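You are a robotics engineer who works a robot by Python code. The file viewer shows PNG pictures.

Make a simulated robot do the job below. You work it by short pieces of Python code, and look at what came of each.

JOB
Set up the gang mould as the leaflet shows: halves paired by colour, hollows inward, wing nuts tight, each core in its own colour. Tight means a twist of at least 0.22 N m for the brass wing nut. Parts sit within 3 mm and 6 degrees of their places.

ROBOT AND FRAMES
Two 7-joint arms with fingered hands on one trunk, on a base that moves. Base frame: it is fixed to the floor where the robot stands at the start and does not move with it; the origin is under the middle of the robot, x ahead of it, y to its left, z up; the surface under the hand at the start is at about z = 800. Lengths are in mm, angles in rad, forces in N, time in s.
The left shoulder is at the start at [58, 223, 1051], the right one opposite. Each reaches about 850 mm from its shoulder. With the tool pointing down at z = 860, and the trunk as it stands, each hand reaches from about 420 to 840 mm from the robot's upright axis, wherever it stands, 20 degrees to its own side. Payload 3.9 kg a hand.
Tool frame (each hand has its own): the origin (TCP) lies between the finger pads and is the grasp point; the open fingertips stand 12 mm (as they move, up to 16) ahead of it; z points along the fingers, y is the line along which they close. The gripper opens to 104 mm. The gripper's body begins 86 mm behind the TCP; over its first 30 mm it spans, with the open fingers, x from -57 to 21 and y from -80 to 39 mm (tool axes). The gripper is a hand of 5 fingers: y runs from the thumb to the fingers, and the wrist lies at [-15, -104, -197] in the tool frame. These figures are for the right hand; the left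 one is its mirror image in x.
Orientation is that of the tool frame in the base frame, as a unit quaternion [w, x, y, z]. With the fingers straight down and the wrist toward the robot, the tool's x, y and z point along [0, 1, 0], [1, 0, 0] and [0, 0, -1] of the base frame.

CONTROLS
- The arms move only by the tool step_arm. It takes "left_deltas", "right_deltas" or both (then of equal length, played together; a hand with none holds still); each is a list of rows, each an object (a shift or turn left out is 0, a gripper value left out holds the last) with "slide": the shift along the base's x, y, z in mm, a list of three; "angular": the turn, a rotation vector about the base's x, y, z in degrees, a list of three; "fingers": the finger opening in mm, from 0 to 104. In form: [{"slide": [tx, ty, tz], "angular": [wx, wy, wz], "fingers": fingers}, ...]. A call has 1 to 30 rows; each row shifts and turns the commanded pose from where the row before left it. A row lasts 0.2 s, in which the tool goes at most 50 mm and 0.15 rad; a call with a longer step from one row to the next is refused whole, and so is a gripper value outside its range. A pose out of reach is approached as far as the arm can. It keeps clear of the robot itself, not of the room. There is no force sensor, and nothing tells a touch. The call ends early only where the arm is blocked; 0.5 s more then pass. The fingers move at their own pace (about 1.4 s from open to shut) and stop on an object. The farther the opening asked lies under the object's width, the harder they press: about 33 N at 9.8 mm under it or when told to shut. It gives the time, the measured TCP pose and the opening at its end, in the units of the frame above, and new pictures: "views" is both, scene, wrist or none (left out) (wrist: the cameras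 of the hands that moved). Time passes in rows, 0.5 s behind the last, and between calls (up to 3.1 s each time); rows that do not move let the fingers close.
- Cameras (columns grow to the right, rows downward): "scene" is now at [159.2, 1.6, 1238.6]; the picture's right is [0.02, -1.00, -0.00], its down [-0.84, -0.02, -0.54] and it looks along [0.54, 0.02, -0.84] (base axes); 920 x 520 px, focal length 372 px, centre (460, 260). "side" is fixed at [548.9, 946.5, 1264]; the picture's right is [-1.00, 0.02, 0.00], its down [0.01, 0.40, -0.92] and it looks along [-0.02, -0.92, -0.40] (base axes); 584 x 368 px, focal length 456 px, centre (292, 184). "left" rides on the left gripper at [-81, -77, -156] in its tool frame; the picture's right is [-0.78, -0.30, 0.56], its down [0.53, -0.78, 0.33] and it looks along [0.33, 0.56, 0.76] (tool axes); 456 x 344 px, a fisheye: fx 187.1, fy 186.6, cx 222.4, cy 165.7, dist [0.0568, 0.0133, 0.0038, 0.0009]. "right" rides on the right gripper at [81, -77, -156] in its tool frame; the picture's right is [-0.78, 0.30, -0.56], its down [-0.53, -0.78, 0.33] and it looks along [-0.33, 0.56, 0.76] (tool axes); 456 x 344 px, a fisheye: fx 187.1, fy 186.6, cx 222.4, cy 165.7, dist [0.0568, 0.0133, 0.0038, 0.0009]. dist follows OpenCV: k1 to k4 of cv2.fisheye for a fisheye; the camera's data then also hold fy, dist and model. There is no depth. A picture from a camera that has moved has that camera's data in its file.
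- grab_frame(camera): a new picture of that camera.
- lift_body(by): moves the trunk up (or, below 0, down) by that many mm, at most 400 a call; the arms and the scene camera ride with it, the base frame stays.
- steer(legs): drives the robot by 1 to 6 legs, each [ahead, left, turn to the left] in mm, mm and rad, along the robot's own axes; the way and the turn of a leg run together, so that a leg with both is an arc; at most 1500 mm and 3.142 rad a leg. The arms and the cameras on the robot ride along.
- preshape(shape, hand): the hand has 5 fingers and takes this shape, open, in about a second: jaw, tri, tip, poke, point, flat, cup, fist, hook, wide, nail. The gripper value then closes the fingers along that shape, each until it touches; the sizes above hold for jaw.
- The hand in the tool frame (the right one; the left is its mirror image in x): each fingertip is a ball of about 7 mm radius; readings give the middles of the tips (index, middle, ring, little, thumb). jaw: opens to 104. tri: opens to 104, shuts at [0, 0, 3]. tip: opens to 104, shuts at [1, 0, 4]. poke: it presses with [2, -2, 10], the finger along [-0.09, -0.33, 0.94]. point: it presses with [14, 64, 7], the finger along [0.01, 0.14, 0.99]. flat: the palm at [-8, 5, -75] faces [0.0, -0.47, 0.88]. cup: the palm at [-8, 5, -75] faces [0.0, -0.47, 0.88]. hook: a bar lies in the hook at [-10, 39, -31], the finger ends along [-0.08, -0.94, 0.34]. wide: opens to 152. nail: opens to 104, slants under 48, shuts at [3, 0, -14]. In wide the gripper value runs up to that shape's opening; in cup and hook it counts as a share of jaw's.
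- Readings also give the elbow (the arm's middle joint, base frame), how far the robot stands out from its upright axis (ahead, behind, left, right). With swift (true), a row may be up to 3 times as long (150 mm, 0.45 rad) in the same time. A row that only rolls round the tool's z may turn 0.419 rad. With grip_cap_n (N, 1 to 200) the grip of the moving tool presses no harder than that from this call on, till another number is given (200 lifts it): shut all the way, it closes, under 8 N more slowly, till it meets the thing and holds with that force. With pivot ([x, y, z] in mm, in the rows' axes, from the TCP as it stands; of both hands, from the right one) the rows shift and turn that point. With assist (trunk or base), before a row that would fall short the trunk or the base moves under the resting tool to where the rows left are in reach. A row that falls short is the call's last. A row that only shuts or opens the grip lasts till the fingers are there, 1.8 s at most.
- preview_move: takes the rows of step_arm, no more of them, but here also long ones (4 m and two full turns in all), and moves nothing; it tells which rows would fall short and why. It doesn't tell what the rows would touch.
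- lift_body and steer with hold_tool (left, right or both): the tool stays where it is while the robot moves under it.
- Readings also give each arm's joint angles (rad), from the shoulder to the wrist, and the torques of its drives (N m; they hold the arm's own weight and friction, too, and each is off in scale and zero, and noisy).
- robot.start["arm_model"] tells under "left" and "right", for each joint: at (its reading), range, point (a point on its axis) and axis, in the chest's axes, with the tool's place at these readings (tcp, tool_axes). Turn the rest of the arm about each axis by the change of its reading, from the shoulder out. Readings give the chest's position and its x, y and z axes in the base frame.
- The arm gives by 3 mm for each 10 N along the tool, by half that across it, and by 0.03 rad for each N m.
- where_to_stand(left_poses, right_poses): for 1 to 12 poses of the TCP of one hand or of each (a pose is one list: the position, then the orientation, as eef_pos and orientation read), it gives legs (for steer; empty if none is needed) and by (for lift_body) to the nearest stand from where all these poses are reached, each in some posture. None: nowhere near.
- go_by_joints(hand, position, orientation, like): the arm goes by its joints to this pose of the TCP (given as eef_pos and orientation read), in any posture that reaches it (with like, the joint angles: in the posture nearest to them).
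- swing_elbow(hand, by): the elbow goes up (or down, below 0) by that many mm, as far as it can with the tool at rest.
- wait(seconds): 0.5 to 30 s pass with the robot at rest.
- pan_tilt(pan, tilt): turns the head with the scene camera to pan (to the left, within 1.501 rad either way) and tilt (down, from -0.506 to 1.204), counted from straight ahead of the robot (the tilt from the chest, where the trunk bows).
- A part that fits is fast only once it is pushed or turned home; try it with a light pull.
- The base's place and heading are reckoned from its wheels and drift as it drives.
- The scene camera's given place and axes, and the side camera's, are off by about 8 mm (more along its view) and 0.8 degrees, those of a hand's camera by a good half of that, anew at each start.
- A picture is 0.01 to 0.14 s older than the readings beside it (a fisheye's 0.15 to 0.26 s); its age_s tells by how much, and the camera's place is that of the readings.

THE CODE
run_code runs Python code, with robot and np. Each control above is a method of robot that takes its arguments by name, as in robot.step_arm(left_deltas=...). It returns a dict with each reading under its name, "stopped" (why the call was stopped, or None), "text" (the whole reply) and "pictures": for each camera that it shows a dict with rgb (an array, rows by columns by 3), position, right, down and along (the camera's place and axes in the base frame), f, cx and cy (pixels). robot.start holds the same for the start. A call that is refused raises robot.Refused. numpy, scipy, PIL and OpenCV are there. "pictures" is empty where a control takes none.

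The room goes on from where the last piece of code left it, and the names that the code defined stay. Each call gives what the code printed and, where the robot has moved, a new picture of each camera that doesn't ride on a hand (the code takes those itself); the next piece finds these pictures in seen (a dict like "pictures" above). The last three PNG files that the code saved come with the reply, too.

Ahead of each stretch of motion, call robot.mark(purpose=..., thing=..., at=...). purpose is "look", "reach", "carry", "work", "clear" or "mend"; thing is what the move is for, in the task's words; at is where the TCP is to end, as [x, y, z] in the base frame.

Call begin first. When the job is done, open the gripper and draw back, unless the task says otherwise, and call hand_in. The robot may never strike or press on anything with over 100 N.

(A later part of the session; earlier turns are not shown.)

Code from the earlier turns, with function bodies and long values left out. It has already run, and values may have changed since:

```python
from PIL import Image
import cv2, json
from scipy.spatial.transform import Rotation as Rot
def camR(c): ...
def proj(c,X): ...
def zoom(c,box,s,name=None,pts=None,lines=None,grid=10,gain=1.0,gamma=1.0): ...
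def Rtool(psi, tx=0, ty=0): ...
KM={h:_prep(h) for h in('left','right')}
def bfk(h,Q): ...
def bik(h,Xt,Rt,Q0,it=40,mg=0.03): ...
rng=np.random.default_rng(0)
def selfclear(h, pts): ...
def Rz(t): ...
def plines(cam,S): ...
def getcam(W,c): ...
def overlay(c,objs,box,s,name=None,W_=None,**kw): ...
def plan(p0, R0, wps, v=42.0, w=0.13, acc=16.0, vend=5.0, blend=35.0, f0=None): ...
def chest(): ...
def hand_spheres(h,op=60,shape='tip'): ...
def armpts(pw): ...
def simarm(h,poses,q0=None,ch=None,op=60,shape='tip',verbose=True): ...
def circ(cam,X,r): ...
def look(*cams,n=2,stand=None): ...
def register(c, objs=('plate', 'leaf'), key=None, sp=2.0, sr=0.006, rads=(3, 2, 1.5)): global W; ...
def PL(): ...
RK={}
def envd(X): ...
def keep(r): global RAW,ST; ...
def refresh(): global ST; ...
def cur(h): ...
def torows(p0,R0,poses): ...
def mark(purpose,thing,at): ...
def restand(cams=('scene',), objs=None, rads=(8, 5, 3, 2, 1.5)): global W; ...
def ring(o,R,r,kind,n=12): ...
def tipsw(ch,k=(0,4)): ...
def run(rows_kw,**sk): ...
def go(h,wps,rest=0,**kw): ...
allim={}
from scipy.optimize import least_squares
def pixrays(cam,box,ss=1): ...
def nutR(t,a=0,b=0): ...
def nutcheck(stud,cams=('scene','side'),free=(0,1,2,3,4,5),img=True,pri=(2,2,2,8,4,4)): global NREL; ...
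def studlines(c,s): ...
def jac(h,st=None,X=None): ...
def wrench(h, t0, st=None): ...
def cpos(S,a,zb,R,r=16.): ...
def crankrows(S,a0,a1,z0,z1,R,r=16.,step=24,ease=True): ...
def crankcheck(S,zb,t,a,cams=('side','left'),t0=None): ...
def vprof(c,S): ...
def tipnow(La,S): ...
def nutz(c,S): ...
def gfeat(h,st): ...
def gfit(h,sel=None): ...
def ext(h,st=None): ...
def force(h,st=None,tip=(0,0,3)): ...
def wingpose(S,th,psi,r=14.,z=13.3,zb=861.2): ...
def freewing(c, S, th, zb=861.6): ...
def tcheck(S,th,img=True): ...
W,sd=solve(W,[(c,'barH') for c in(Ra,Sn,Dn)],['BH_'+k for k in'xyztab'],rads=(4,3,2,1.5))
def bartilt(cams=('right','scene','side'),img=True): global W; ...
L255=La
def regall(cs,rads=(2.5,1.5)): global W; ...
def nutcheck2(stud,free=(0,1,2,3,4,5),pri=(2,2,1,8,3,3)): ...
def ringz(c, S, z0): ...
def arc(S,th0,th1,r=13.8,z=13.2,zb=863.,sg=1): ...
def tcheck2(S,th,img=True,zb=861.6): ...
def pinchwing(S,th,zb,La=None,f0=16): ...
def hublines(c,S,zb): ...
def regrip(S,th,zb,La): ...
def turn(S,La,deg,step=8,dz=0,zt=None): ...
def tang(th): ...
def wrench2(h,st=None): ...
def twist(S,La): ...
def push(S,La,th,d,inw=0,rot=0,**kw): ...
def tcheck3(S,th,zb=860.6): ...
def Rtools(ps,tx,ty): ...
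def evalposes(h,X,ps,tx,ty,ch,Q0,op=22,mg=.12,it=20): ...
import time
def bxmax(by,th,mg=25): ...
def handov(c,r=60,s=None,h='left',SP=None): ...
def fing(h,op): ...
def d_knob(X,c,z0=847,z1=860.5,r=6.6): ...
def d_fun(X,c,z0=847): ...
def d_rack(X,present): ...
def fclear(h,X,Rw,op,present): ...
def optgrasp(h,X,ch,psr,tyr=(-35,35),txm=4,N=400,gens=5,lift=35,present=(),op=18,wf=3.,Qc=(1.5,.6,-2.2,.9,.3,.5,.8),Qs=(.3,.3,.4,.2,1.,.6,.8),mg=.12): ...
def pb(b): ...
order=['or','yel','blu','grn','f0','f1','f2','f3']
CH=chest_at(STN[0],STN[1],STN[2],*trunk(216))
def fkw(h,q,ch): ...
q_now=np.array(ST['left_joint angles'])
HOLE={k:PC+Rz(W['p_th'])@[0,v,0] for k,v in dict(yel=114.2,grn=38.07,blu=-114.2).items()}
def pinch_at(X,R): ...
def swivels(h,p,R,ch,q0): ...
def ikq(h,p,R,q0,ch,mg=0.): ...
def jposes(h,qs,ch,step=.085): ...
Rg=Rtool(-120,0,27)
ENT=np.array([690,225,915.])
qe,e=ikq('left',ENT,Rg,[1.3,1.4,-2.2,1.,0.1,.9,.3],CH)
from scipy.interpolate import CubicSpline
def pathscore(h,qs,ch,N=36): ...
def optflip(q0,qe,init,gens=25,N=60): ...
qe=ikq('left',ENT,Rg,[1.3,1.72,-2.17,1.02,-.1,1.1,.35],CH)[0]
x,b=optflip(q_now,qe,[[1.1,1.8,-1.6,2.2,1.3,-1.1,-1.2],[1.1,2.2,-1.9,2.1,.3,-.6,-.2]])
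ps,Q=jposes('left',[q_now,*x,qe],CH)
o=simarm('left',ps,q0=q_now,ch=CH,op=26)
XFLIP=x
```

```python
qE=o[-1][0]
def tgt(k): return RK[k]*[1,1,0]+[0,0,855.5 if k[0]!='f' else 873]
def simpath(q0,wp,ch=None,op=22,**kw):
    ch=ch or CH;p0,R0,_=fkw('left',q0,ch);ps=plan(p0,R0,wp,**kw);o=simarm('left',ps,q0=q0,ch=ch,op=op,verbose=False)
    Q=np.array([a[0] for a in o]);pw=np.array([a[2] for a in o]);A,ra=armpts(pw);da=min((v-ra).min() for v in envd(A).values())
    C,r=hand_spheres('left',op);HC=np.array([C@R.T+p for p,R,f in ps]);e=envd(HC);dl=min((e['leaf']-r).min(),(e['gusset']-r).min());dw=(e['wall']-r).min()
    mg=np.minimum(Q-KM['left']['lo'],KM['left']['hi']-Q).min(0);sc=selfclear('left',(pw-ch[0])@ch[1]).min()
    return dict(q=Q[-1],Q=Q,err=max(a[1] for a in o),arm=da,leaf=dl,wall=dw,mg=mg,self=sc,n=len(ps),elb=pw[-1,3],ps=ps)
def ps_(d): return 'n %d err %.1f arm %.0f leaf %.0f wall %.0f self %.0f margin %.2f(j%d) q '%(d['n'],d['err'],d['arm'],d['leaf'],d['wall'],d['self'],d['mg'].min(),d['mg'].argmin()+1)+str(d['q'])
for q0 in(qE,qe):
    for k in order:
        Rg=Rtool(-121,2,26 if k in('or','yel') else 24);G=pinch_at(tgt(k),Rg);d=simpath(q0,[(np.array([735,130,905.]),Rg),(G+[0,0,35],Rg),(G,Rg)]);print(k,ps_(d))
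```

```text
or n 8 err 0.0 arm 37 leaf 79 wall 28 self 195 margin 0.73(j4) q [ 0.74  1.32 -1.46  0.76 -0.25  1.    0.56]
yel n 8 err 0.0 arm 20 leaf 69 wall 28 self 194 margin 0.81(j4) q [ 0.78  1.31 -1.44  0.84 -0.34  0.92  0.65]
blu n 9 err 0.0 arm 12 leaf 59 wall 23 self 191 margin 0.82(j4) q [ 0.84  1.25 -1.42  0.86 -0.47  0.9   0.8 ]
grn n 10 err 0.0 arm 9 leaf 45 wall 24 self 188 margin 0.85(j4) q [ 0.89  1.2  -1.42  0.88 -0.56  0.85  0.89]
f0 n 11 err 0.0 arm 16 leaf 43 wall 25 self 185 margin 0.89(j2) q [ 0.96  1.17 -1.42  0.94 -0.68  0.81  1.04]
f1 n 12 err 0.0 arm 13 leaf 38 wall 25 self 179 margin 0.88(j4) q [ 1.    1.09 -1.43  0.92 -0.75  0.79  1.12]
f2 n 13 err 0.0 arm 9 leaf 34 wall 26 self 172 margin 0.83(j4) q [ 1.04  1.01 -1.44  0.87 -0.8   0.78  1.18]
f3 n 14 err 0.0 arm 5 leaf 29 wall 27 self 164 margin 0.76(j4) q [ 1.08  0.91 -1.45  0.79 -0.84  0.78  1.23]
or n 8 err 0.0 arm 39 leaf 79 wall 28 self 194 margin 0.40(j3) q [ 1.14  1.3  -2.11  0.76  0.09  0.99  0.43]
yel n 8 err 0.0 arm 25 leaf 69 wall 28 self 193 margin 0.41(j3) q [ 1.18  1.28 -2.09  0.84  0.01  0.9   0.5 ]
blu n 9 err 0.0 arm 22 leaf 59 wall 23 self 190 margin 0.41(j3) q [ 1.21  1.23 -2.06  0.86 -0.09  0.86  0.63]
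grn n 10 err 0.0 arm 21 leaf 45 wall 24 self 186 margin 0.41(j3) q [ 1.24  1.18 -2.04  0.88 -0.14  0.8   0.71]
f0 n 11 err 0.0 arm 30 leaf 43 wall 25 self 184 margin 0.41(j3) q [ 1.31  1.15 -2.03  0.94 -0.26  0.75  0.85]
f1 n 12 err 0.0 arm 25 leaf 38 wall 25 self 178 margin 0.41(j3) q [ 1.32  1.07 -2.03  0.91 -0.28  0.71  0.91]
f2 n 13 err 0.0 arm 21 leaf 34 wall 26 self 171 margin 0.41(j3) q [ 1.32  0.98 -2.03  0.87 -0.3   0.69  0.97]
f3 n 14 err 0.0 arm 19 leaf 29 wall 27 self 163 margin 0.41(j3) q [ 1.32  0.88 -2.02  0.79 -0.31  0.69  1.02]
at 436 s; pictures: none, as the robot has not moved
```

```python
Rg=Rtool(-120,0,27)
qd=ikq('left',ENT,Rg,[1.62,1.77,-2.34,1.02,-.25,1.12,.43],CH)[0];print(qd)
def hpos(k,dz=0): return HOLE[k]+[0,0,(8.5 if k[0]!='f' else 26)+dz]
for k in order:
    ty=25;Rg_=Rtool(-121,0,ty);G=pinch_at(tgt(k),Rg_);d=simpath(qd,[(np.array([735,130,905.]),Rg_),(G+[0,0,35],Rg_),(G,Rg_)]);print(k,ps_(d))
    for pm in(-150,-175,-195):
        Rm=Rtool(pm,0,ty);T=pinch_at(hpos(k),Rm)
        wp=[(G+[0,0,45],Rg_),(np.array([735,130,915.]),Rg_),(np.array([680,235,925.]),Rg_),(np.array([500,240,935.]),Rtool((pm-121)/2,0,ty)),(T+[10,0,60],Rm),(T,Rm)]
        d2=simpath(d['q'],wp);d3=simpath(d2['q'],wp[-2:1:-1]);print('    ',pm,ps_(d2),d2['elb'].round(),'back',d3['q'])
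```

```text
[ 1.62  1.77 -2.35  1.02 -0.25  1.12  0.43]
or n 8 err 0.0 arm 38 leaf 79 wall 20 self 190 margin 0.09(j3) q [ 1.24  1.23 -2.41  0.67  0.33  1.1   0.36]
     -150 n 21 err 0.0 arm 50 leaf 35 wall 20 self 165 margin 0.04(j3) q [ 1.36  1.88 -2.53  2.31 -1.14  0.26  0.82] [ 392.  369. 1284.] back [ 1.73  1.84 -2.31  1.04 -0.45  1.19  0.55]
     -175 n 22 err 0.0 arm 50 leaf 34 wall 20 self 175 margin 0.07(j3) q [ 1.36  1.76 -2.39  2.23 -1.13  0.6   0.65] [ 424.  343. 1278.] back [ 1.73  1.84 -2.31  1.04 -0.45  1.19  0.55]
     -195 n 24 err 0.0 arm 50 leaf 36 wall 20 self 181 margin 0.07(j3) q [ 1.33  1.64 -2.29  2.18 -1.18  0.81  0.55] [ 453.  312. 1270.] back [ 1.74  1.84 -2.31  1.04 -0.46  1.19  0.55]
yel n 8 err 0.0 arm 28 leaf 74 wall 21 self 189 margin 0.10(j3) q [ 1.31  1.21 -2.4   0.76  0.26  0.99  0.42]
     -150 n 20 err 0.0 arm 40 leaf 36 wall 21 self 142 margin 0.06(j2) q [ 1.47  2.45 -2.45  2.05 -1.01  0.91  0.31] [ 222.  430. 1291.] back [ 1.72  1.84 -2.31  1.04 -0.45  1.19  0.54]
     -175 n 21 err 0.0 arm 40 leaf 35 wall 21 self 162 margin 0.07(j3) q [ 1.44  2.26 -2.42  2.03 -1.12  1.05  0.18] [ 285.  419. 1292.] back [ 1.72  1.84 -2.31  1.04 -0.44  1.19  0.54]
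     -195 n 23 err 0.0 arm 40 leaf 34 wall 21 self 173 margin 0.07(j3) q [ 1.41  2.11 -2.38  2.04 -1.23  1.14  0.1 ] [ 332.  403. 1292.] back [ 1.72  1.84 -2.31  1.04 -0.44  1.19  0.54]
blu n 9 err 0.0 arm 25 leaf 63 wall 22 self 187 margin 0.10(j3) q [ 1.35  1.18 -2.38  0.82  0.21  0.91  0.47]
     -150 n 24 err 0.0 arm 37 leaf 36 wall 22 self 167 margin 0.06(j4) q [ 1.09  1.56 -2.21  2.35 -2.35  0.12  2.27] [ 466.  294. 1262.] back [ 1.68  1.83 -2.29  1.04 -0.41  1.18  0.53]
     -175 n 25 err 0.0 arm 37 leaf 35 wall 22 self 176 margin 0.07(j3) q [ 1.27  1.5  -2.24  2.24 -1.22  0.46  0.97] [ 478.  276. 1258.] back [ 1.74  1.85 -2.32  1.04 -0.46  1.19  0.55]
     -195 n 27 err 0.0 arm 37 leaf 35 wall 22 self 181 margin 0.07(j3) q [ 1.31  1.39 -2.2   2.16 -1.16  0.73  0.75] [ 494.  245. 1251.] back [ 1.75  1.85 -2.32  1.04 -0.46  1.19  0.55]
grn n 10 err 0.0 arm 24 leaf 48 wall 22 self 183 margin 0.11(j3) q [ 1.37  1.13 -2.36  0.85  0.18  0.84  0.53]
     -150 n 22 err 0.0 arm 36 leaf 35 wall 22 self 158 margin 0.04(j3) q [ 1.46  2.25 -2.52  2.21 -1.07  0.63  0.53] [ 285.  419. 1287.] back [ 1.72  1.84 -2.31  1.04 -0.45  1.19  0.54]
     -175 n 24 err 0.0 arm 36 leaf 35 wall 22 self 171 margin 0.07(j3) q [ 1.43  2.05 -2.44  2.16 -1.13  0.84  0.41] [ 347.  396. 1286.] back [ 1.72  1.84 -2.31  1.04 -0.44  1.19  0.54]
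     -195 n 26 err 0.0 arm 36 leaf 35 wall 22 self 179 margin 0.07(j3) q [ 1.38  1.89 -2.37  2.14 -1.2   0.97  0.32] [ 393.  368. 1284.] back [ 1.73  1.84 -2.31  1.04 -0.45  1.19  0.54]
f0 n 11 err 0.0 arm 34 leaf 46 wall 23 self 181 margin 0.11(j3) q [ 1.45  1.1  -2.35  0.92  0.09  0.77  0.64]
     -150 n 22 err 0.0 arm 45 leaf 34 wall 23 self 135 margin 0.00(j2) q [ 1.44  2.51 -2.38  2.04 -0.99  0.99  0.28] [ 203.  430. 1301.] back [ 1.73  1.84 -2.31  1.04 -0.45  1.19  0.55]
     -175 n 24 err 0.0 arm 45 leaf 35 wall 23 self 155 margin 0.07(j3) q [ 1.41  2.33 -2.34  2.03 -1.11  1.14  0.15] [ 263.  424. 1301.] back [ 1.72  1.84 -2.31  1.04 -0.45  1.19  0.54]
     -195 n 26 err 0.0 arm 45 leaf 34 wall 23 self 168 margin 0.07(j3) q [ 1.38  2.19 -2.31  2.05 -1.23  1.22  0.06] [ 307.  412. 1301.] back [ 1.72  1.84 -2.31  1.04 -0.44  1.19  0.54]
f1 n 12 err 0.0 arm 25 leaf 43 wall 24 self 176 margin 0.11(j3) q [ 1.44  1.02 -2.34  0.9   0.08  0.73  0.69]
     -150 n 24 err 0.0 arm 32 leaf 35 wall 24 self 151 margin 0.07(j3) q [ 1.42  2.34 -2.44  2.22 -1.06  0.74  0.5 ] [ 257.  425. 1300.] back [ 1.73  1.84 -2.31  1.04 -0.45  1.19  0.55]
     -175 n 26 err 0.0 arm 32 leaf 34 wall 24 self 168 margin 0.07(j3) q [ 1.4   2.15 -2.36  2.18 -1.13  0.94  0.38] [ 318.  408. 1296.] back [ 1.72  1.84 -2.31  1.04 -0.45  1.19  0.54]
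     -195 n 28 err 0.0 arm 32 leaf 36 wall 24 self 177 margin 0.07(j3) q [ 1.37  2.   -2.3   2.17 -1.22  1.07  0.3 ] [ 365.  386. 1293.] back [ 1.72  1.84 -2.31  1.04 -0.45  1.19  0.54]
f2 n 13 err 0.0 arm 25 leaf 38 wall 25 self 169 margin 0.11(j3) q [ 1.43  0.94 -2.33  0.85  0.08  0.71  0.75]
     -150 n 27 err 0.0 arm 31 leaf 34 wall 25 self 165 margin 0.04(j4) q [ 1.22  1.85 -2.36  2.37 -1.26  0.23  1.02] [ 405.  358. 1294.] back [ 1.74  1.84 -2.32  1.04 -0.46  1.19  0.55]
     -175 n 28 err 0.0 arm 31 leaf 34 wall 25 self 171 margin 0.07(j3) q [ 1.32  1.76 -2.29  2.29 -1.18  0.62  0.77] [ 426.  340. 1280.] back [ 1.74  1.84 -2.32  1.04 -0.46  1.19  0.55]
     -195 n 30 err 0.0 arm 31 leaf 34 wall 25 self 171 margin 0.07(j3) q [ 1.33  1.63 -2.22  2.23 -1.19  0.85  0.63] [ 454.  310. 1271.] back [ 1.74  1.84 -2.32  1.04 -0.46  1.19  0.55]
f3 n 14 err 0.0 arm 23 leaf 34 wall 25 self 161 margin 0.11(j3) q [ 1.42  0.84 -2.32  0.78  0.09  0.7   0.8 ]
     -150 n 29 err 0.0 arm 35 leaf 29 wall 25 self 163 margin 0.01(j4) q [ 1.08  1.55 -2.12  2.4  -2.29  0.2   2.27] [ 467.  292. 1262.] back [ 1.7   1.83 -2.3   1.04 -0.43  1.18  0.53]
     -175 n 30 err 0.0 arm 35 leaf 29 wall 25 self 163 margin 0.07(j3) q [ 1.28  1.49 -2.17  2.28 -1.28  0.5   1.09] [ 480.  273. 1258.] back [ 1.75  1.85 -2.32  1.04 -0.46  1.19  0.55]
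     -195 n 32 err 0.0 arm 35 leaf 29 wall 25 self 163 margin 0.07(j3) q [ 1.33  1.38 -2.14  2.19 -1.17  0.76  0.83] [ 497.  240. 1253.] back [ 1.75  1.85 -2.32  1.04 -0.47  1.19  0.55]
at 436 s; pictures: none, as the robot has not moved
```

```python
mark('reach','orange core',tgt('or'))
r=keep(robot.lift_body(by=45));print(r['stopped'],ST['chest position'],ST['trunk travel left (down, up)'],ST['left_eef_pos'],ST['right_eef_pos'])
bx,by,bt=ST['robot x, y, heading'];d=Rz(-bt)@np.array([20-bx,-30-by,0])
r=keep(robot.steer(legs=[[float(d[0]),float(d[1]),0.],[0.,0.,float(np.radians(-52)-bt)]]));print(r['stopped'],ST['robot x, y, heading'],ST['chest position'],ST['left_eef_pos'],ST['right_eef_pos'])
r=keep(robot.pan_tilt(pan=1.15,tilt=0.95))
cs=restand(('scene','left'))
Image.fromarray(overlay(cs[0],['bar',PL(),'leaf'],(0,0,920,520),1.5,grid=0)).save('a.png')
print(chest(),ST['left_joint angles'],cur('left')[0])
```

```text
None [77.1, -1.1, 1274.2] [-390.0, 1.0] [346.8, 245.4, 977.8] [395.5, -291.3, 948.4]
None [np.float64(15.552373150939431), np.float64(-27.947787396869987), np.float64(-0.9171377609588863)] [-1.1, -6.1, 1273.3] [355.9, -69.7, 977.4] [-39.1, -435.5, 949.4]
S409/('plate', (0, 1, 2, 3)):0:0.00 S409/leaf:40:0.15 L410/('plate', (0, 1, 2, 3)):33:0.21 L410/leaf:12:0.10
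odometry error 1.0798821374177563 -2.895140450839958 -0.04140943468489274 sd 0.4642805404697228 0.9675363815246473 0.09954391795663589
base [np.float64(16.63225528835719), np.float64(-30.842927847709948), np.float64(-0.9178604919355273)]
(array([  -0. ,   -8.9, 1273.3]), array([[ 0.61,  0.79, -0.  ],
       [-0.79,  0.61, -0.  ],
       [-0.  ,  0.  ,  1.  ]])) [0.759, 1.068, -0.946, 2.101, 1.848, -1.761, -1.679] [357.48 -71.79 977.32]
at 443 s; pictures: scene, side, a.png
```

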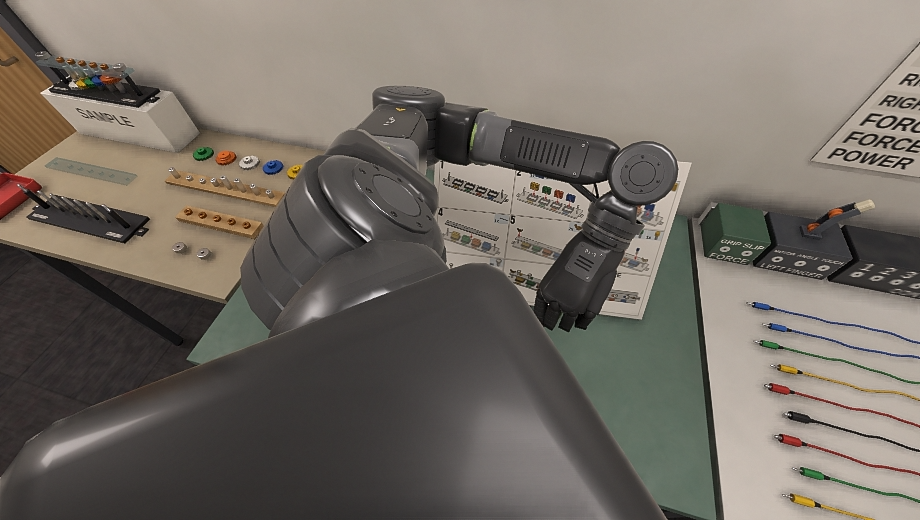

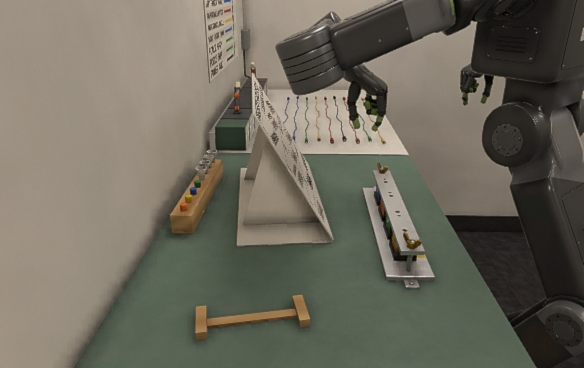

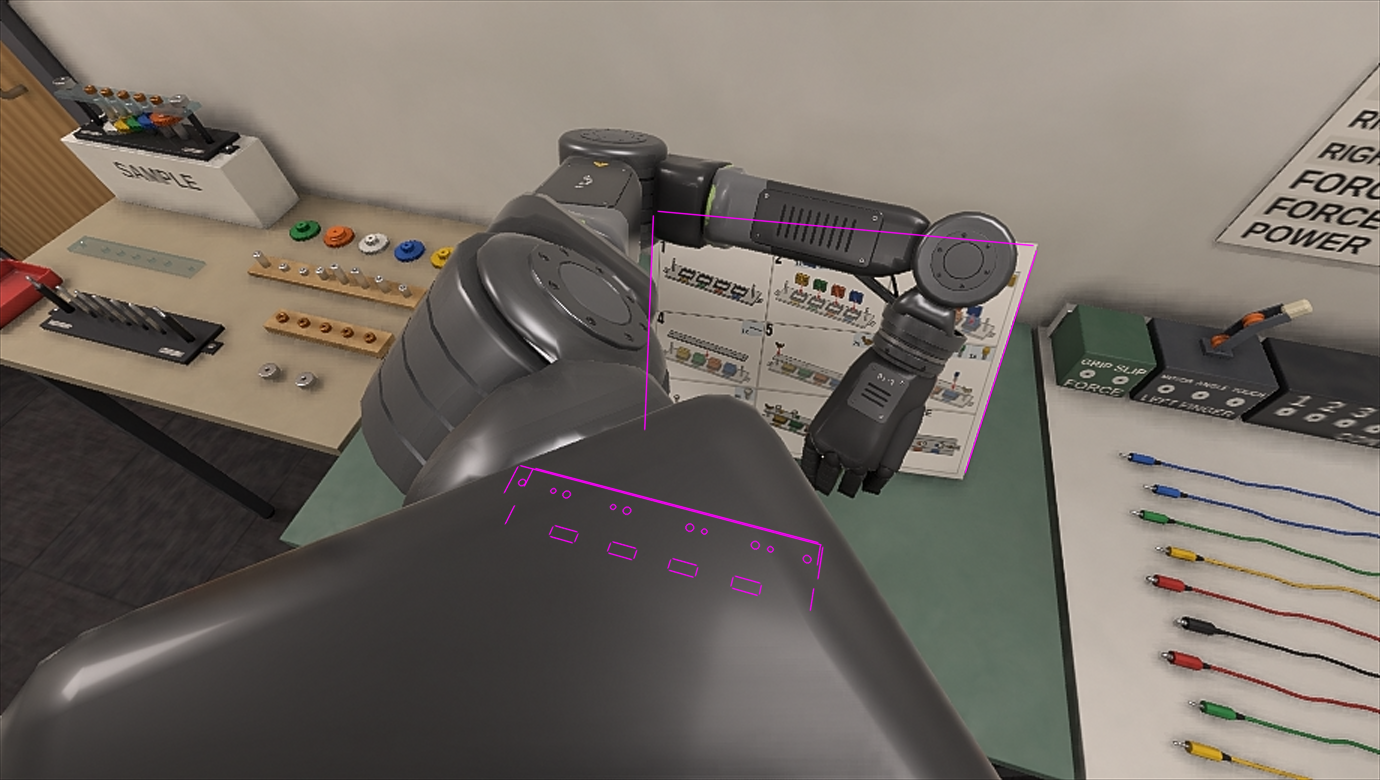

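```python
CH=chest();q_now=np.array(ST['left_joint angles']);print(fkw('left',q_now,CH)[0]-cur('left')[0])
Rg=Rtool(-120,0,26);ENT=np.array([690,235,915.])
qd=ikq('left',ENT,Rg,[1.55,1.77,-2.31,1.02,-.2,1.12,.4],CH)[0];print(qd)
def fastsim(h,X,R,q0,ch):
    q=np.array([q0],float);out=[]
    for p,Rr in zip(X,R):
        q,err,pts=bik(h,ch[1].T@(p-ch[0]),ch[1].T@Rr,q,it=3,mg=0.);out.append(q[0])
    return np.array(out)
def score2(x,qe):
    s=pathscore('left',[q_now,*x,qe],CH)
    qs=np.array([q_now,*x,qe]);u=np.r_[0,np.cumsum(np.linalg.norm(np.diff(qs,axis=0),axis=1))];Q=CubicSpline(u,qs,bc_type='natural')(np.linspace(0,u[-1],30))
    X,R,_,_=bfk('left',Q);Qs=fastsim('left',X@CH[1].T+CH[0],CH[1]@R,q_now,CH);m=np.minimum(Qs-KM['left']['lo'],KM['left']['hi']-Qs).min()
    return s[0]-25*np.abs(Qs[-1]-qd).max()-max(0,.2-m)*100,s[1],s[2],Qs[-1]
x=XFLIP.copy();x[0]=(x[0]+q_now+[.3,.9,-.6,.15,-.3,.3,.1])/2;best=score2(x,qd);sg=.25;t_=time.time()
for g in range(22):
    for i in range(40):
        y_=x+rng.normal(size=x.shape)*sg*(rng.random(x.shape)<.4);y_[1,5]=min(y_[1,5],-.55);y_[1,4]=min(y_[1,4],.35)
        if pathscore('left',[q_now,*y_,qd],CH)[0]<best[0]:continue
        s=score2(y_,qd)
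        if s[0]>best[0]:best=s;x=y_
    sg*=.92
print(x,best,time.time()-t_)
psF,Q=jposes('left',[q_now,*x,qd],CH);o=simarm('left',psF,q0=q_now,ch=CH,op=26)
for k in range(0,len(o),2):print('  ',k,psF[k][0].round(),'z axis',psF[k][1][:,2],'sim',o[k][0],o[k][2][3].round())
```

```text
[-0.91  0.03 -0.12]
[ 1.53  1.78 -2.29  0.98 -0.23  1.17  0.43]
[[ 0.81  1.88 -1.96  2.28  0.99 -1.44 -0.68]
 [ 1.12  2.18 -2.    1.93  0.24 -0.57 -0.12]] (np.float64(27.97183829989255), np.float64(62.703139787910885), np.float64(33.84623727028524), array([ 1.52,  1.78, -2.29,  0.98, -0.22,  1.17,  0.42])) 12.248867273330688
sim: rows 37 max err 0.0 end q [ 1.52  1.78 -2.29  0.98 -0.22  1.17  0.42] elbow [ 426.  335. 1263.] {}
   0 [360. -59. 970.] z axis [ 0.03  0.05 -1.  ] sim [ 0.75  1.09 -0.96  2.11  1.83 -1.77 -1.65] [ 499.  172. 1159.]
   2 [370.  -1. 946.] z axis [ 0.13  0.24 -0.96] sim [ 0.68  1.17 -1.03  2.15  1.73 -1.78 -1.54] [ 495.  198. 1169.]
   4 [379.  69. 931.] z axis [ 0.22  0.44 -0.87] sim [ 0.6   1.28 -1.11  2.19  1.63 -1.78 -1.41] [ 488.  228. 1186.]
   6 [383. 143. 927.] z axis [ 0.29  0.61 -0.74] sim [ 0.5   1.4  -1.18  2.23  1.52 -1.76 -1.28] [ 480.  257. 1212.]
   8 [383. 216. 932.] z axis [ 0.33  0.75 -0.57] sim [ 0.41  1.53 -1.26  2.27  1.41 -1.69 -1.13] [ 471.  281. 1247.]
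   10 [380. 282. 943.] z axis [ 0.33  0.85 -0.41] sim [ 0.32  1.66 -1.35  2.29  1.29 -1.58 -0.95] [ 461.  296. 1285.]
   12 [381. 331. 950.] z axis [ 0.32  0.9  -0.3 ] sim [ 0.26  1.78 -1.44  2.3   1.16 -1.43 -0.76] [ 452.  302. 1320.]
   14 [397. 362. 948.] z axis [ 0.3   0.92 -0.25] sim [ 0.24  1.86 -1.52  2.28  1.02 -1.27 -0.56] [ 444.  305. 1346.]
   16 [428. 377. 941.] z axis [ 0.31  0.92 -0.25] sim [ 0.26  1.93 -1.58  2.24  0.86 -1.12 -0.38] [ 435.  308. 1365.]
   18 [472. 384. 936.] z axis [ 0.34  0.9  -0.27] sim [ 0.32  1.98 -1.64  2.19  0.69 -0.98 -0.19] [ 424.  313. 1379.]
   20 [525. 384. 938.] z axis [ 0.4   0.86 -0.3 ] sim [ 0.41  2.02 -1.7   2.13  0.49 -0.85 -0.01] [ 409.  323. 1388.]
   22 [584. 379. 947.] z axis [ 0.5   0.8  -0.34] sim [ 0.54  2.07 -1.77  2.04  0.26 -0.72  0.16] [ 391.  337. 1391.]
   24 [644. 368. 962.] z axis [ 0.62  0.69 -0.37] sim [ 0.75  2.11 -1.86  1.93  0.01 -0.54  0.32] [ 367.  359. 1380.]
   26 [695. 348. 967.] z axis [ 0.74  0.52 -0.43] sim [ 1.06  2.14 -1.97  1.77 -0.24 -0.26  0.42] [ 341.  385. 1346.]
   28 [721. 318. 952.] z axis [ 0.79  0.31 -0.54] sim [ 1.36  2.13 -2.07  1.58 -0.35  0.12  0.41] [ 332.  396. 1298.]
   30 [724. 286. 930.] z axis [ 0.74  0.1  -0.67] sim [ 1.49  2.06 -2.15  1.39 -0.32  0.47  0.38] [ 352.  388. 1273.]
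   32 [712. 259. 914.] z axis [ 0.62 -0.08 -0.78] sim [ 1.53  1.94 -2.22  1.21 -0.27  0.78  0.38] [ 384.  369. 1265.]
   34 [697. 241. 912.] z axis [ 0.46 -0.19 -0.87] sim [ 1.53  1.83 -2.27  1.05 -0.23  1.05  0.4 ] [ 413.  347. 1264.]
   36 [690. 235. 915.] z axis [ 0.38 -0.22 -0.9 ] sim [ 1.52  1.78 -2.29  0.98 -0.22  1.17  0.42] [ 426.  335. 1263.]
at 443 s; pictures: none, as the robot has not moved
```

```python
p0,R0_=cur('left');psF=[(p,R,20.) for p,R,f in psF]
Rg_=Rtool(-121,0,25);test=psF[1::2]+[psF[-1],(np.array([735,130,905.]),Rg_,None),(pinch_at(tgt('grn'),Rg_)+[0,0,35],Rg_,None)]
txt=robot.preview_move(left_deltas=torows(p0,R0_,test))['text'];print(txt[:400])
rows=torows(p0,R0_,psF);print(max(np.linalg.norm(r['slide']) for r in rows),max(np.linalg.norm(r['angular']) for r in rows))
if txt.startswith('every row is in reach'):
    mark('reach','orange core',tgt('or'))
    run({'left_deltas':rows[:24]});print(ST['left_joint angles'],o[23][0],ST['left_elbow'],cur('left')[0]-psF[23][0])
    if np.abs(np.array(ST['left_joint angles'])-o[23][0]).max()<.6:
        run({'left_deltas':rows[24:]});print(ST['left_joint angles'],ST['left_elbow'],cur('left')[0],ST['chest position'])
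La=look('left');Image.fromarray(zoom(La,(0,0,456,344),2.5,grid=0,gamma=.8)).save('a.png')
```

```text
every row is in reach
left fingertips at the last pose, as now bent (base frame): [[735.0, -50.0, 889.0], [737.0, -23.0, 939.0], [747.0, -26.0, 954.0], [754.0, -29.0, 964.0], [757.0, -15.0, 890.0]]
37.025799202476705 7.258580463262589
[0.632, 2.089, -1.812, 1.991, 0.133, -0.639, 0.251] [ 0.63  2.09 -1.81  1.99  0.14 -0.64  0.24] [380.5, 343.1, 1388.1] [-1.21  3.44 -0.81]
[1.503, 1.785, -2.258, 1.007, -0.229, 1.152, 0.426] [423.1, 338.9, 1264.4] [690.27 234.32 913.86] [0.2, -6.3, 1274.0]
at 451 s; pictures: scene, side, a.png
```

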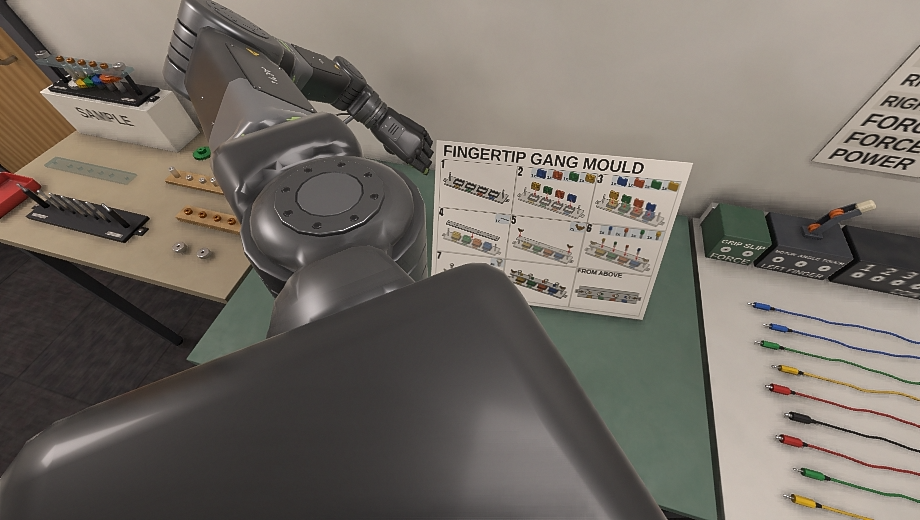

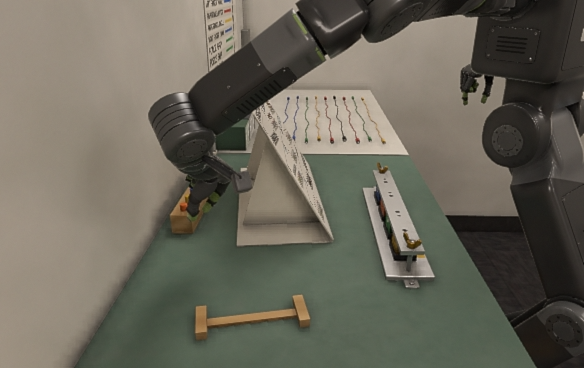

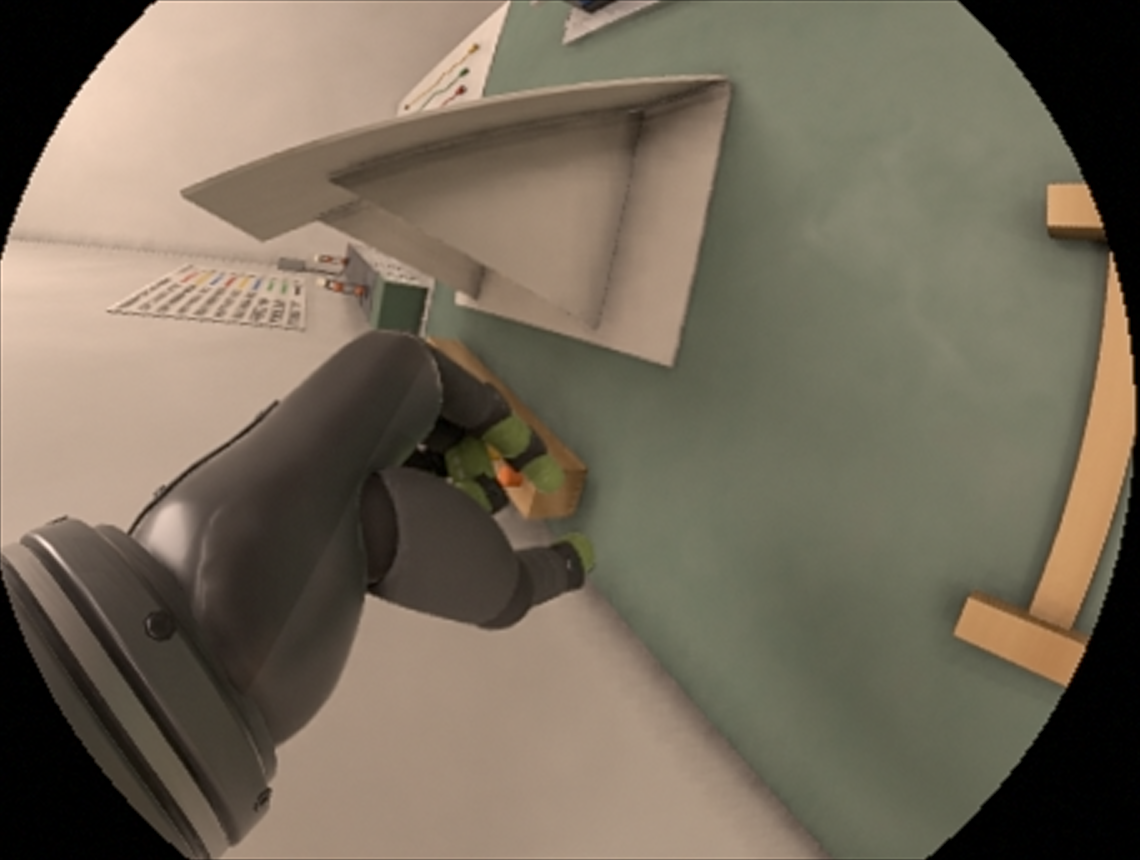

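```python
register(La,('leaf',),rads=(3,2,1.5));CH=chest()
Image.fromarray(overlay(La,['leaf'],(40,0,320,180),3.5,grid=0,gamma=.8)).save('b.png')
k='or';Rg=Rtool(-119,0,26);G=pinch_at(tgt(k),Rg)
wp=[(G+[-6,30,42],Rg,22),(G+[0,0,24],Rg,22)]
d=simpath(ST['left_joint angles'],wp+[(G,Rg)]);print(ps_(d));assert d['arm']>15 and d['wall']>12 and d['err']<1
go('left',wp,f0=20,v=30,vend=3,rest=2)
La=look('left',n=3);allim[La['id']]=La;cam=getcam(W,La)
def cyl_lines(cam,o,R,prof):
    S=[]
    for z,r in prof:S+=ring(o+R[:,2]*z,R,r/1.023,1,16)[0]
    return plines(cam,np.array(S))
L_=[]
for kk in order[:4]:L_+=cyl_lines(cam,RK[kk]*[1,1,0]+[0,0,847],np.eye(3),[(0,6.5),(13.5,6.5)])
Image.fromarray(zoom(La,(170,150,290,250),9,grid=10,gamma=.8,lines=L_)).save('a.png')
```

```text
L411/leaf:32:0.11
L411 shift [ 1.09 -0.06 -0.63] rot [ 0.17 -0.01  0.3 ]
n 8 err 0.0 arm 39 leaf 81 wall 27 self 195 margin 0.21(j3) q [ 1.26  1.3  -2.33  0.76  0.24  1.02  0.39]
left at [754.76  86.67 881.36] err [ 0.1   0.56 -0.38] w 21.5 q [1.297, 1.407, -2.166, 0.866, -0.002, 1.002, 0.511] elb [496.1, 238.3, 1242.7] t 454.1
at 454 s; pictures: scene, side, b.png, a.png
```

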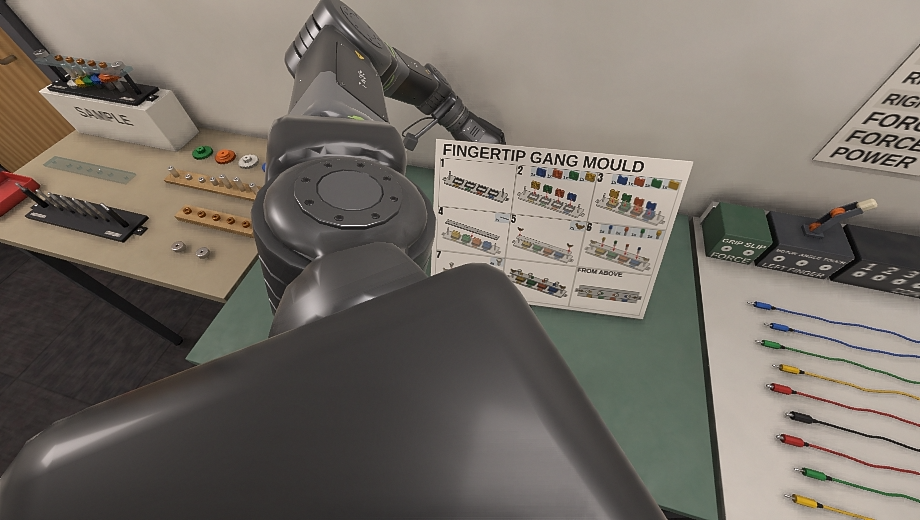

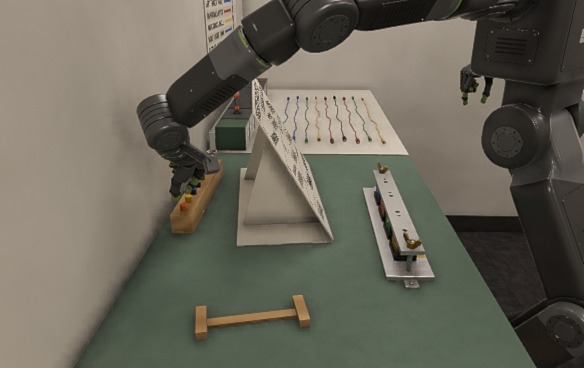

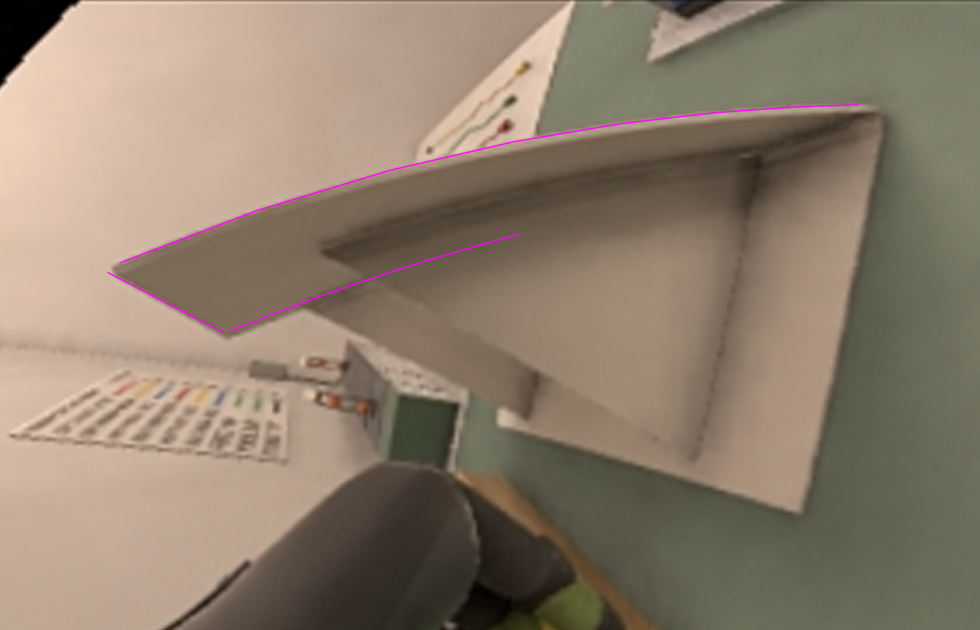

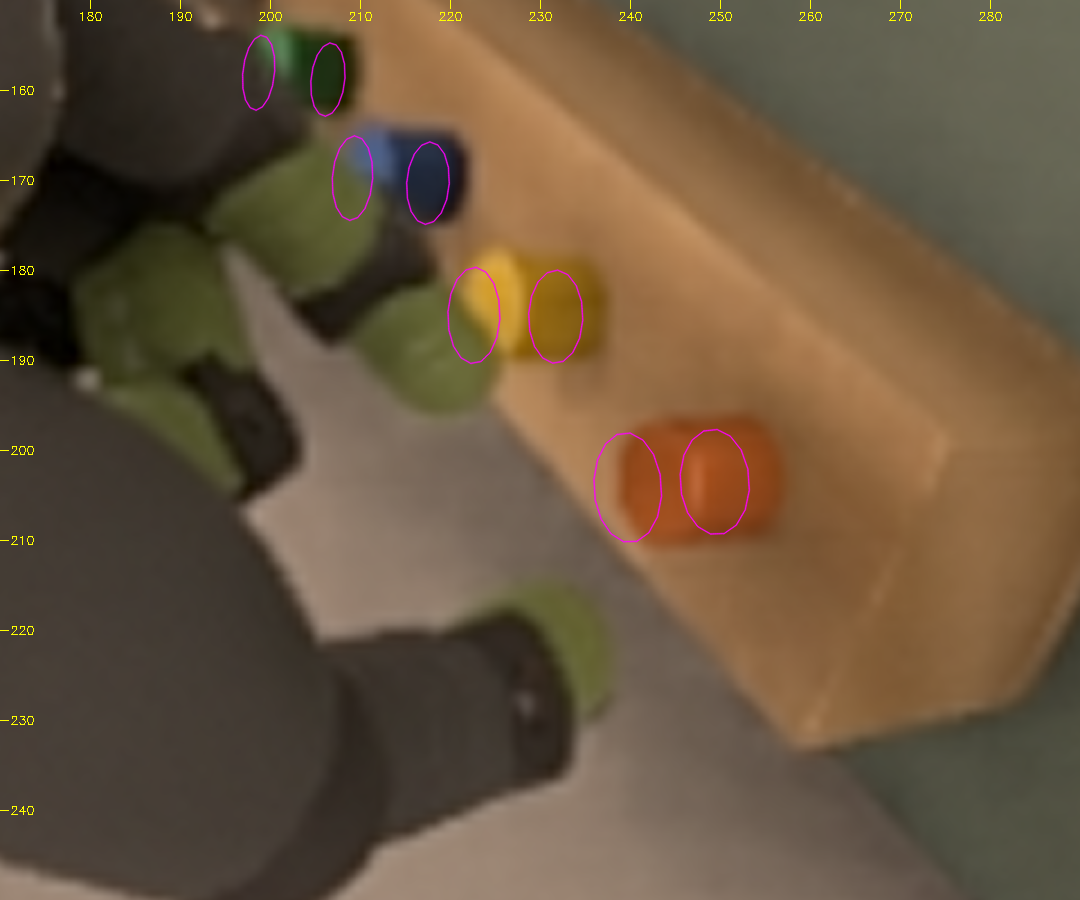

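```python
def sd_rev(X,prof):
    # prof: list of (z0,z1,r0,r1) cone frustums about z
    rr=np.hypot(X[...,0],X[...,1]);z=X[...,2];d=1e9
    for z0,z1,r0,r1 in prof:
        s=(r1-r0)/(z1-z0);q0=(rr-(r0+s*(np.clip(z,z0,z1)-z0)))/np.hypot(1,s);q1=np.abs(z-(z0+z1)/2)-(z1-z0)/2
        d=np.minimum(d,np.hypot(np.maximum(q0,0),np.maximum(q1,0))+np.minimum(np.maximum(q0,q1),0))
    return d
def silr(o,D,p,R,prof,half=14,n=29):
    o_=R.T@(o-p);D_=D@R;a=o_[:2]@D_[...,:2].reshape(-1,2).T;t0=(-a/(D_[...,:2]**2).sum(-1).ravel()).reshape(D.shape[:-1])
    T=t0[...,None]+np.linspace(-half,half,n);return sd_rev(o_+T[...,None]*D_[...,None,:],prof).min(-1)
CHR={'or':(.64,.27,.09),'yel':(.55,.41,.04),'blu':(.23,.3,.47),'grn':(.25,.55,.2)}
def rview(c,X,r,k,bg=(.47,.33,.2)):
    cam=getcam(W,c);u=proj(cam,X)[0];f=np.linalg.norm(proj(cam,X+camR(cam)[:,0])[0]-u);h,w=c['rgb'].shape[:2];q=r*f
    box=(max(0,int(u[0]-q)),max(0,int(u[1]-q)),min(w,int(u[0]+q)),min(h,int(u[1]+q)));D=pixrays(cam,box);im=c['flt'][box[1]:box[3],box[0]:box[2]]
    ch_=im/(im.sum(-1,keepdims=True)+1);a=np.array(CHR[k])-bg;t=(ch_-bg)@a/(a@a);res=np.linalg.norm(ch_-bg-t[...,None]*a,axis=-1)
    ok=cv2.erode(((res<.065)&(t>-.35)).astype(np.uint8),np.ones((3,3),np.uint8),borderValue=1)>0
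    return dict(c=c,cam=cam,box=box,D=D,f=f,Y=np.clip(t,-.2,1.),ok=ok)
def rres(v,p,R,prof,dc=np.zeros(6),soft=.9):
    Rc=Rot.from_rotvec(dc[3:]).as_matrix();d=silr(v['cam']['position']+dc[:3],v['D']@Rc.T,p,R,prof);v['d']=d;m=1/(1+np.exp(np.clip(d*v['f']/soft*1.6,-30,30)));return (m*.95-v['Y'])[v['ok']]
def rimg(v,s=None):
    s=s or 300/(v['box'][2]-v['box'][0]);o=zoom(v['c'],v['box'],s,grid=0,gamma=.75);d=cv2.resize(v['d'].astype(np.float32),(o.shape[1],o.shape[0]),interpolation=cv2.INTER_CUBIC);e=(d<0).astype(np.uint8);e=e-cv2.erode(e,np.ones((3,3),np.uint8));o[e>0]=(255,0,255)
    m=cv2.resize((~v['ok']).astype(np.uint8),(o.shape[1],o.shape[0]),interpolation=cv2.INTER_NEAREST)>0;m[::2]=False;m[:,::2]=False;o[m]=(0,0,255);return o
pics=[L255,allim['L258'],La];ks=order[:4]
V=[[rview(c,RK[k]*[1,1,0]+[0,0,852],15,k) for k in ks] for c in pics]
# picked corners of the rack's left end: top front, top back, bottom front
CP={0:[(257.8,162.3),(230.2,140.5),(272.0,174.3)],1:[(242.0,142.0),None,(261.5,159.3)],2:[(275.2,198.5),(259.0,233.0),None]}
def f(x):
    z0,hh,r=x[8:11];out=[];cor=x[11:17];CX=[np.r_[cor[:2],z0],np.r_[cor[2:4],z0],np.r_[cor[:2],803.]]
    for j in range(3):
        dc=x[17+6*j:23+6*j]*[1,1,1,.001,.001,.001]
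        for i in range(4):out.append(rres(V[j][i],np.r_[x[2*i:2*i+2],z0],np.eye(3),[(0,hh,r,r)],dc)/.5)
        cam=V[j][0]['cam']
        for X,u in zip(CX,CP[j]):
            if u:out.append((proj(cam,cam['position']+Rot.from_rotvec(-dc[3:]).apply(X-cam['position']-dc[:3]))[0]-u)/.4)
    pr=np.r_[[.8]*3,[2.5]*3,[.8]*3,[2.5]*3,[4,4,1.5],[3]*3]
    return np.concatenate(out+[x[17:]/pr,x[15:17]])
x0=np.r_[np.array([RK[k][:2] for k in ks]).ravel(),847,13.5,6.8,735.8,110.7,780.2,109.1,0,0,np.zeros(18)]+1e-3
s=least_squares(f,x0,loss='soft_l1',max_nfev=20);x=s.x;f(x);sd=np.sqrt(np.diag(np.linalg.inv(s.jac.T@s.jac)))
print(x[:8].reshape(4,2),'z0,h,r',x[8:11],sd[8:11],'corners',x[11:15],'cams',x[17:].reshape(3,6),sd[29:])
Image.fromarray(np.vstack([np.hstack([cv2.resize(rimg(v),(300,300)) for v in row]) for row in V])).save('a.png')
```

```text
[[756.5   84.59]
 [753.78  43.35]
 [752.13   0.68]
 [748.62 -39.86]] z0,h,r [843.59  14.19   7.52] [0.67 0.2  0.06] corners [735.91 111.   780.85 108.11] cams [[-0.3  -0.12 -0.05 -3.23  0.72 -0.18]
 [ 0.2   0.22  0.04 -0.53 -0.35  1.48]
 [ 2.44 -2.73  0.37  1.68 -1.06 -1.58]] [1.11 1.13 1.01 3.09 3.18 2.94]
at 454 s; pictures: a.png
```

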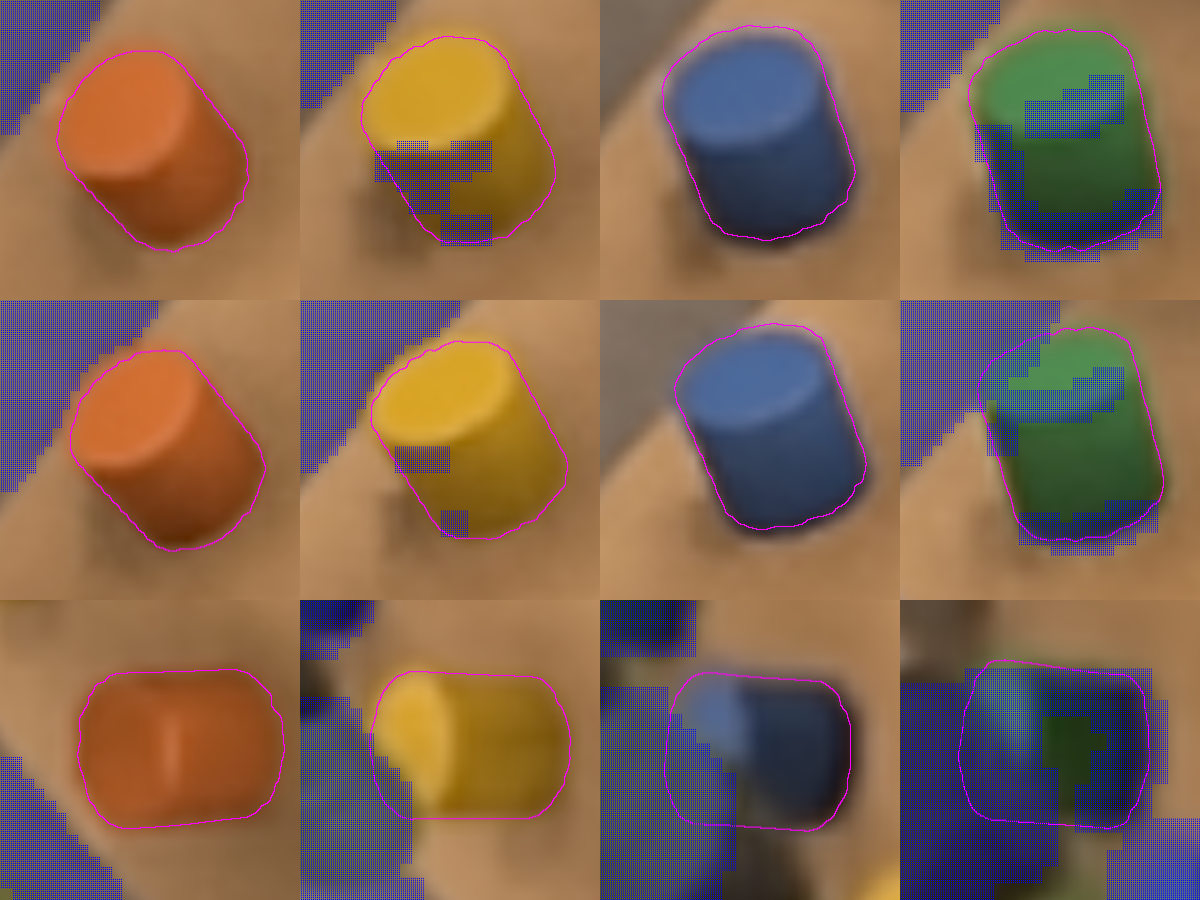

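```python
def f2(x,sp=.6): return np.r_[f(x),(x[:8]-x0[:8])/sp,(x[8]+x[9]-860.5)/.6]
for sp in(.6,.25):
    s=least_squares(f2,x,loss='soft_l1',max_nfev=20,args=(sp,));xx=s.x;sd=np.sqrt(np.diag(np.linalg.inv(s.jac.T@s.jac)))
    print(s.cost,xx[:8].reshape(4,2),'z0,h,r',xx[8:11],sd[8:11],'corners',xx[11:15],'cams',xx[17:].reshape(3,6),sd[29:])
def relknob(x,i,j,cam):
    dc=x[17+6*j:23+6*j]*[1,1,1,.001,.001,.001];X=np.r_[x[2*i:2*i+2],x[8]+x[9]];return cam['position']+Rot.from_rotvec(-dc[3:]).apply(X-cam['position']-dc[:3])
for v in(x,xx):print('knob top in this picture\'s own frame',relknob(v,0,2,V[2][0]['cam']))
print(np.array(ST['left_fingertips'])[[0,4]],cur('left')[0])
Dn=look('side',n=8);cam=getcam(W,Dn);L_=[]
for kk in order[:2]:L_+=cyl_lines(cam,RK[kk]*[1,1,0]+[0,0,847],np.eye(3),[(0,7),(13.5,7)])
L_+=[circ(cam,t,6) for t in tipsw(La)]
Image.fromarray(zoom(Dn,(165,175,215,240),14,grid=10,gamma=.8,lines=L_)).save('a.png')
```

```text
171.5629388547125 [[755.05  86.44]
 [752.27  45.96]
 [750.47   4.2 ]
 [746.94 -35.41]] z0,h,r [845.34  14.12   7.37] [0.7  0.19 0.06] corners [735.25 112.44 778.98 109.67] cams [[ 0.    0.68 -0.51 -0.51  1.22  1.28]
 [ 0.68  1.24 -0.02  0.99  0.08  2.03]
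 [ 2.68 -2.96 -0.05  2.76 -0.7  -3.38]] [1.05 1.16 1.03 3.51 3.03 3.77]
178.73525442925583 [[755.31  86.4 ]
 [752.49  46.08]
 [750.45   4.66]
 [746.99 -34.86]] z0,h,r [845.65  14.05   7.34] [0.69 0.18 0.05] corners [735.61 112.36 779.18 109.59] cams [[ 0.5   0.5  -0.74  0.43  0.68  0.8 ]
 [ 1.32  1.08 -0.11  2.01  0.02  1.23]
 [ 3.25 -3.32 -0.02  3.58 -0.88 -4.35]] [1.08 1.1  1.08 3.92 3.1  4.05]
knob top in this picture's own frame [754.14  87.24 857.54]
knob top in this picture's own frame [752.51  89.65 860.1 ]
[[  0.1  17.4   4.2]
 [ -0.3 -19.3   2.8]] [754.76  86.67 881.36]
at 454 s; pictures: a.png
```

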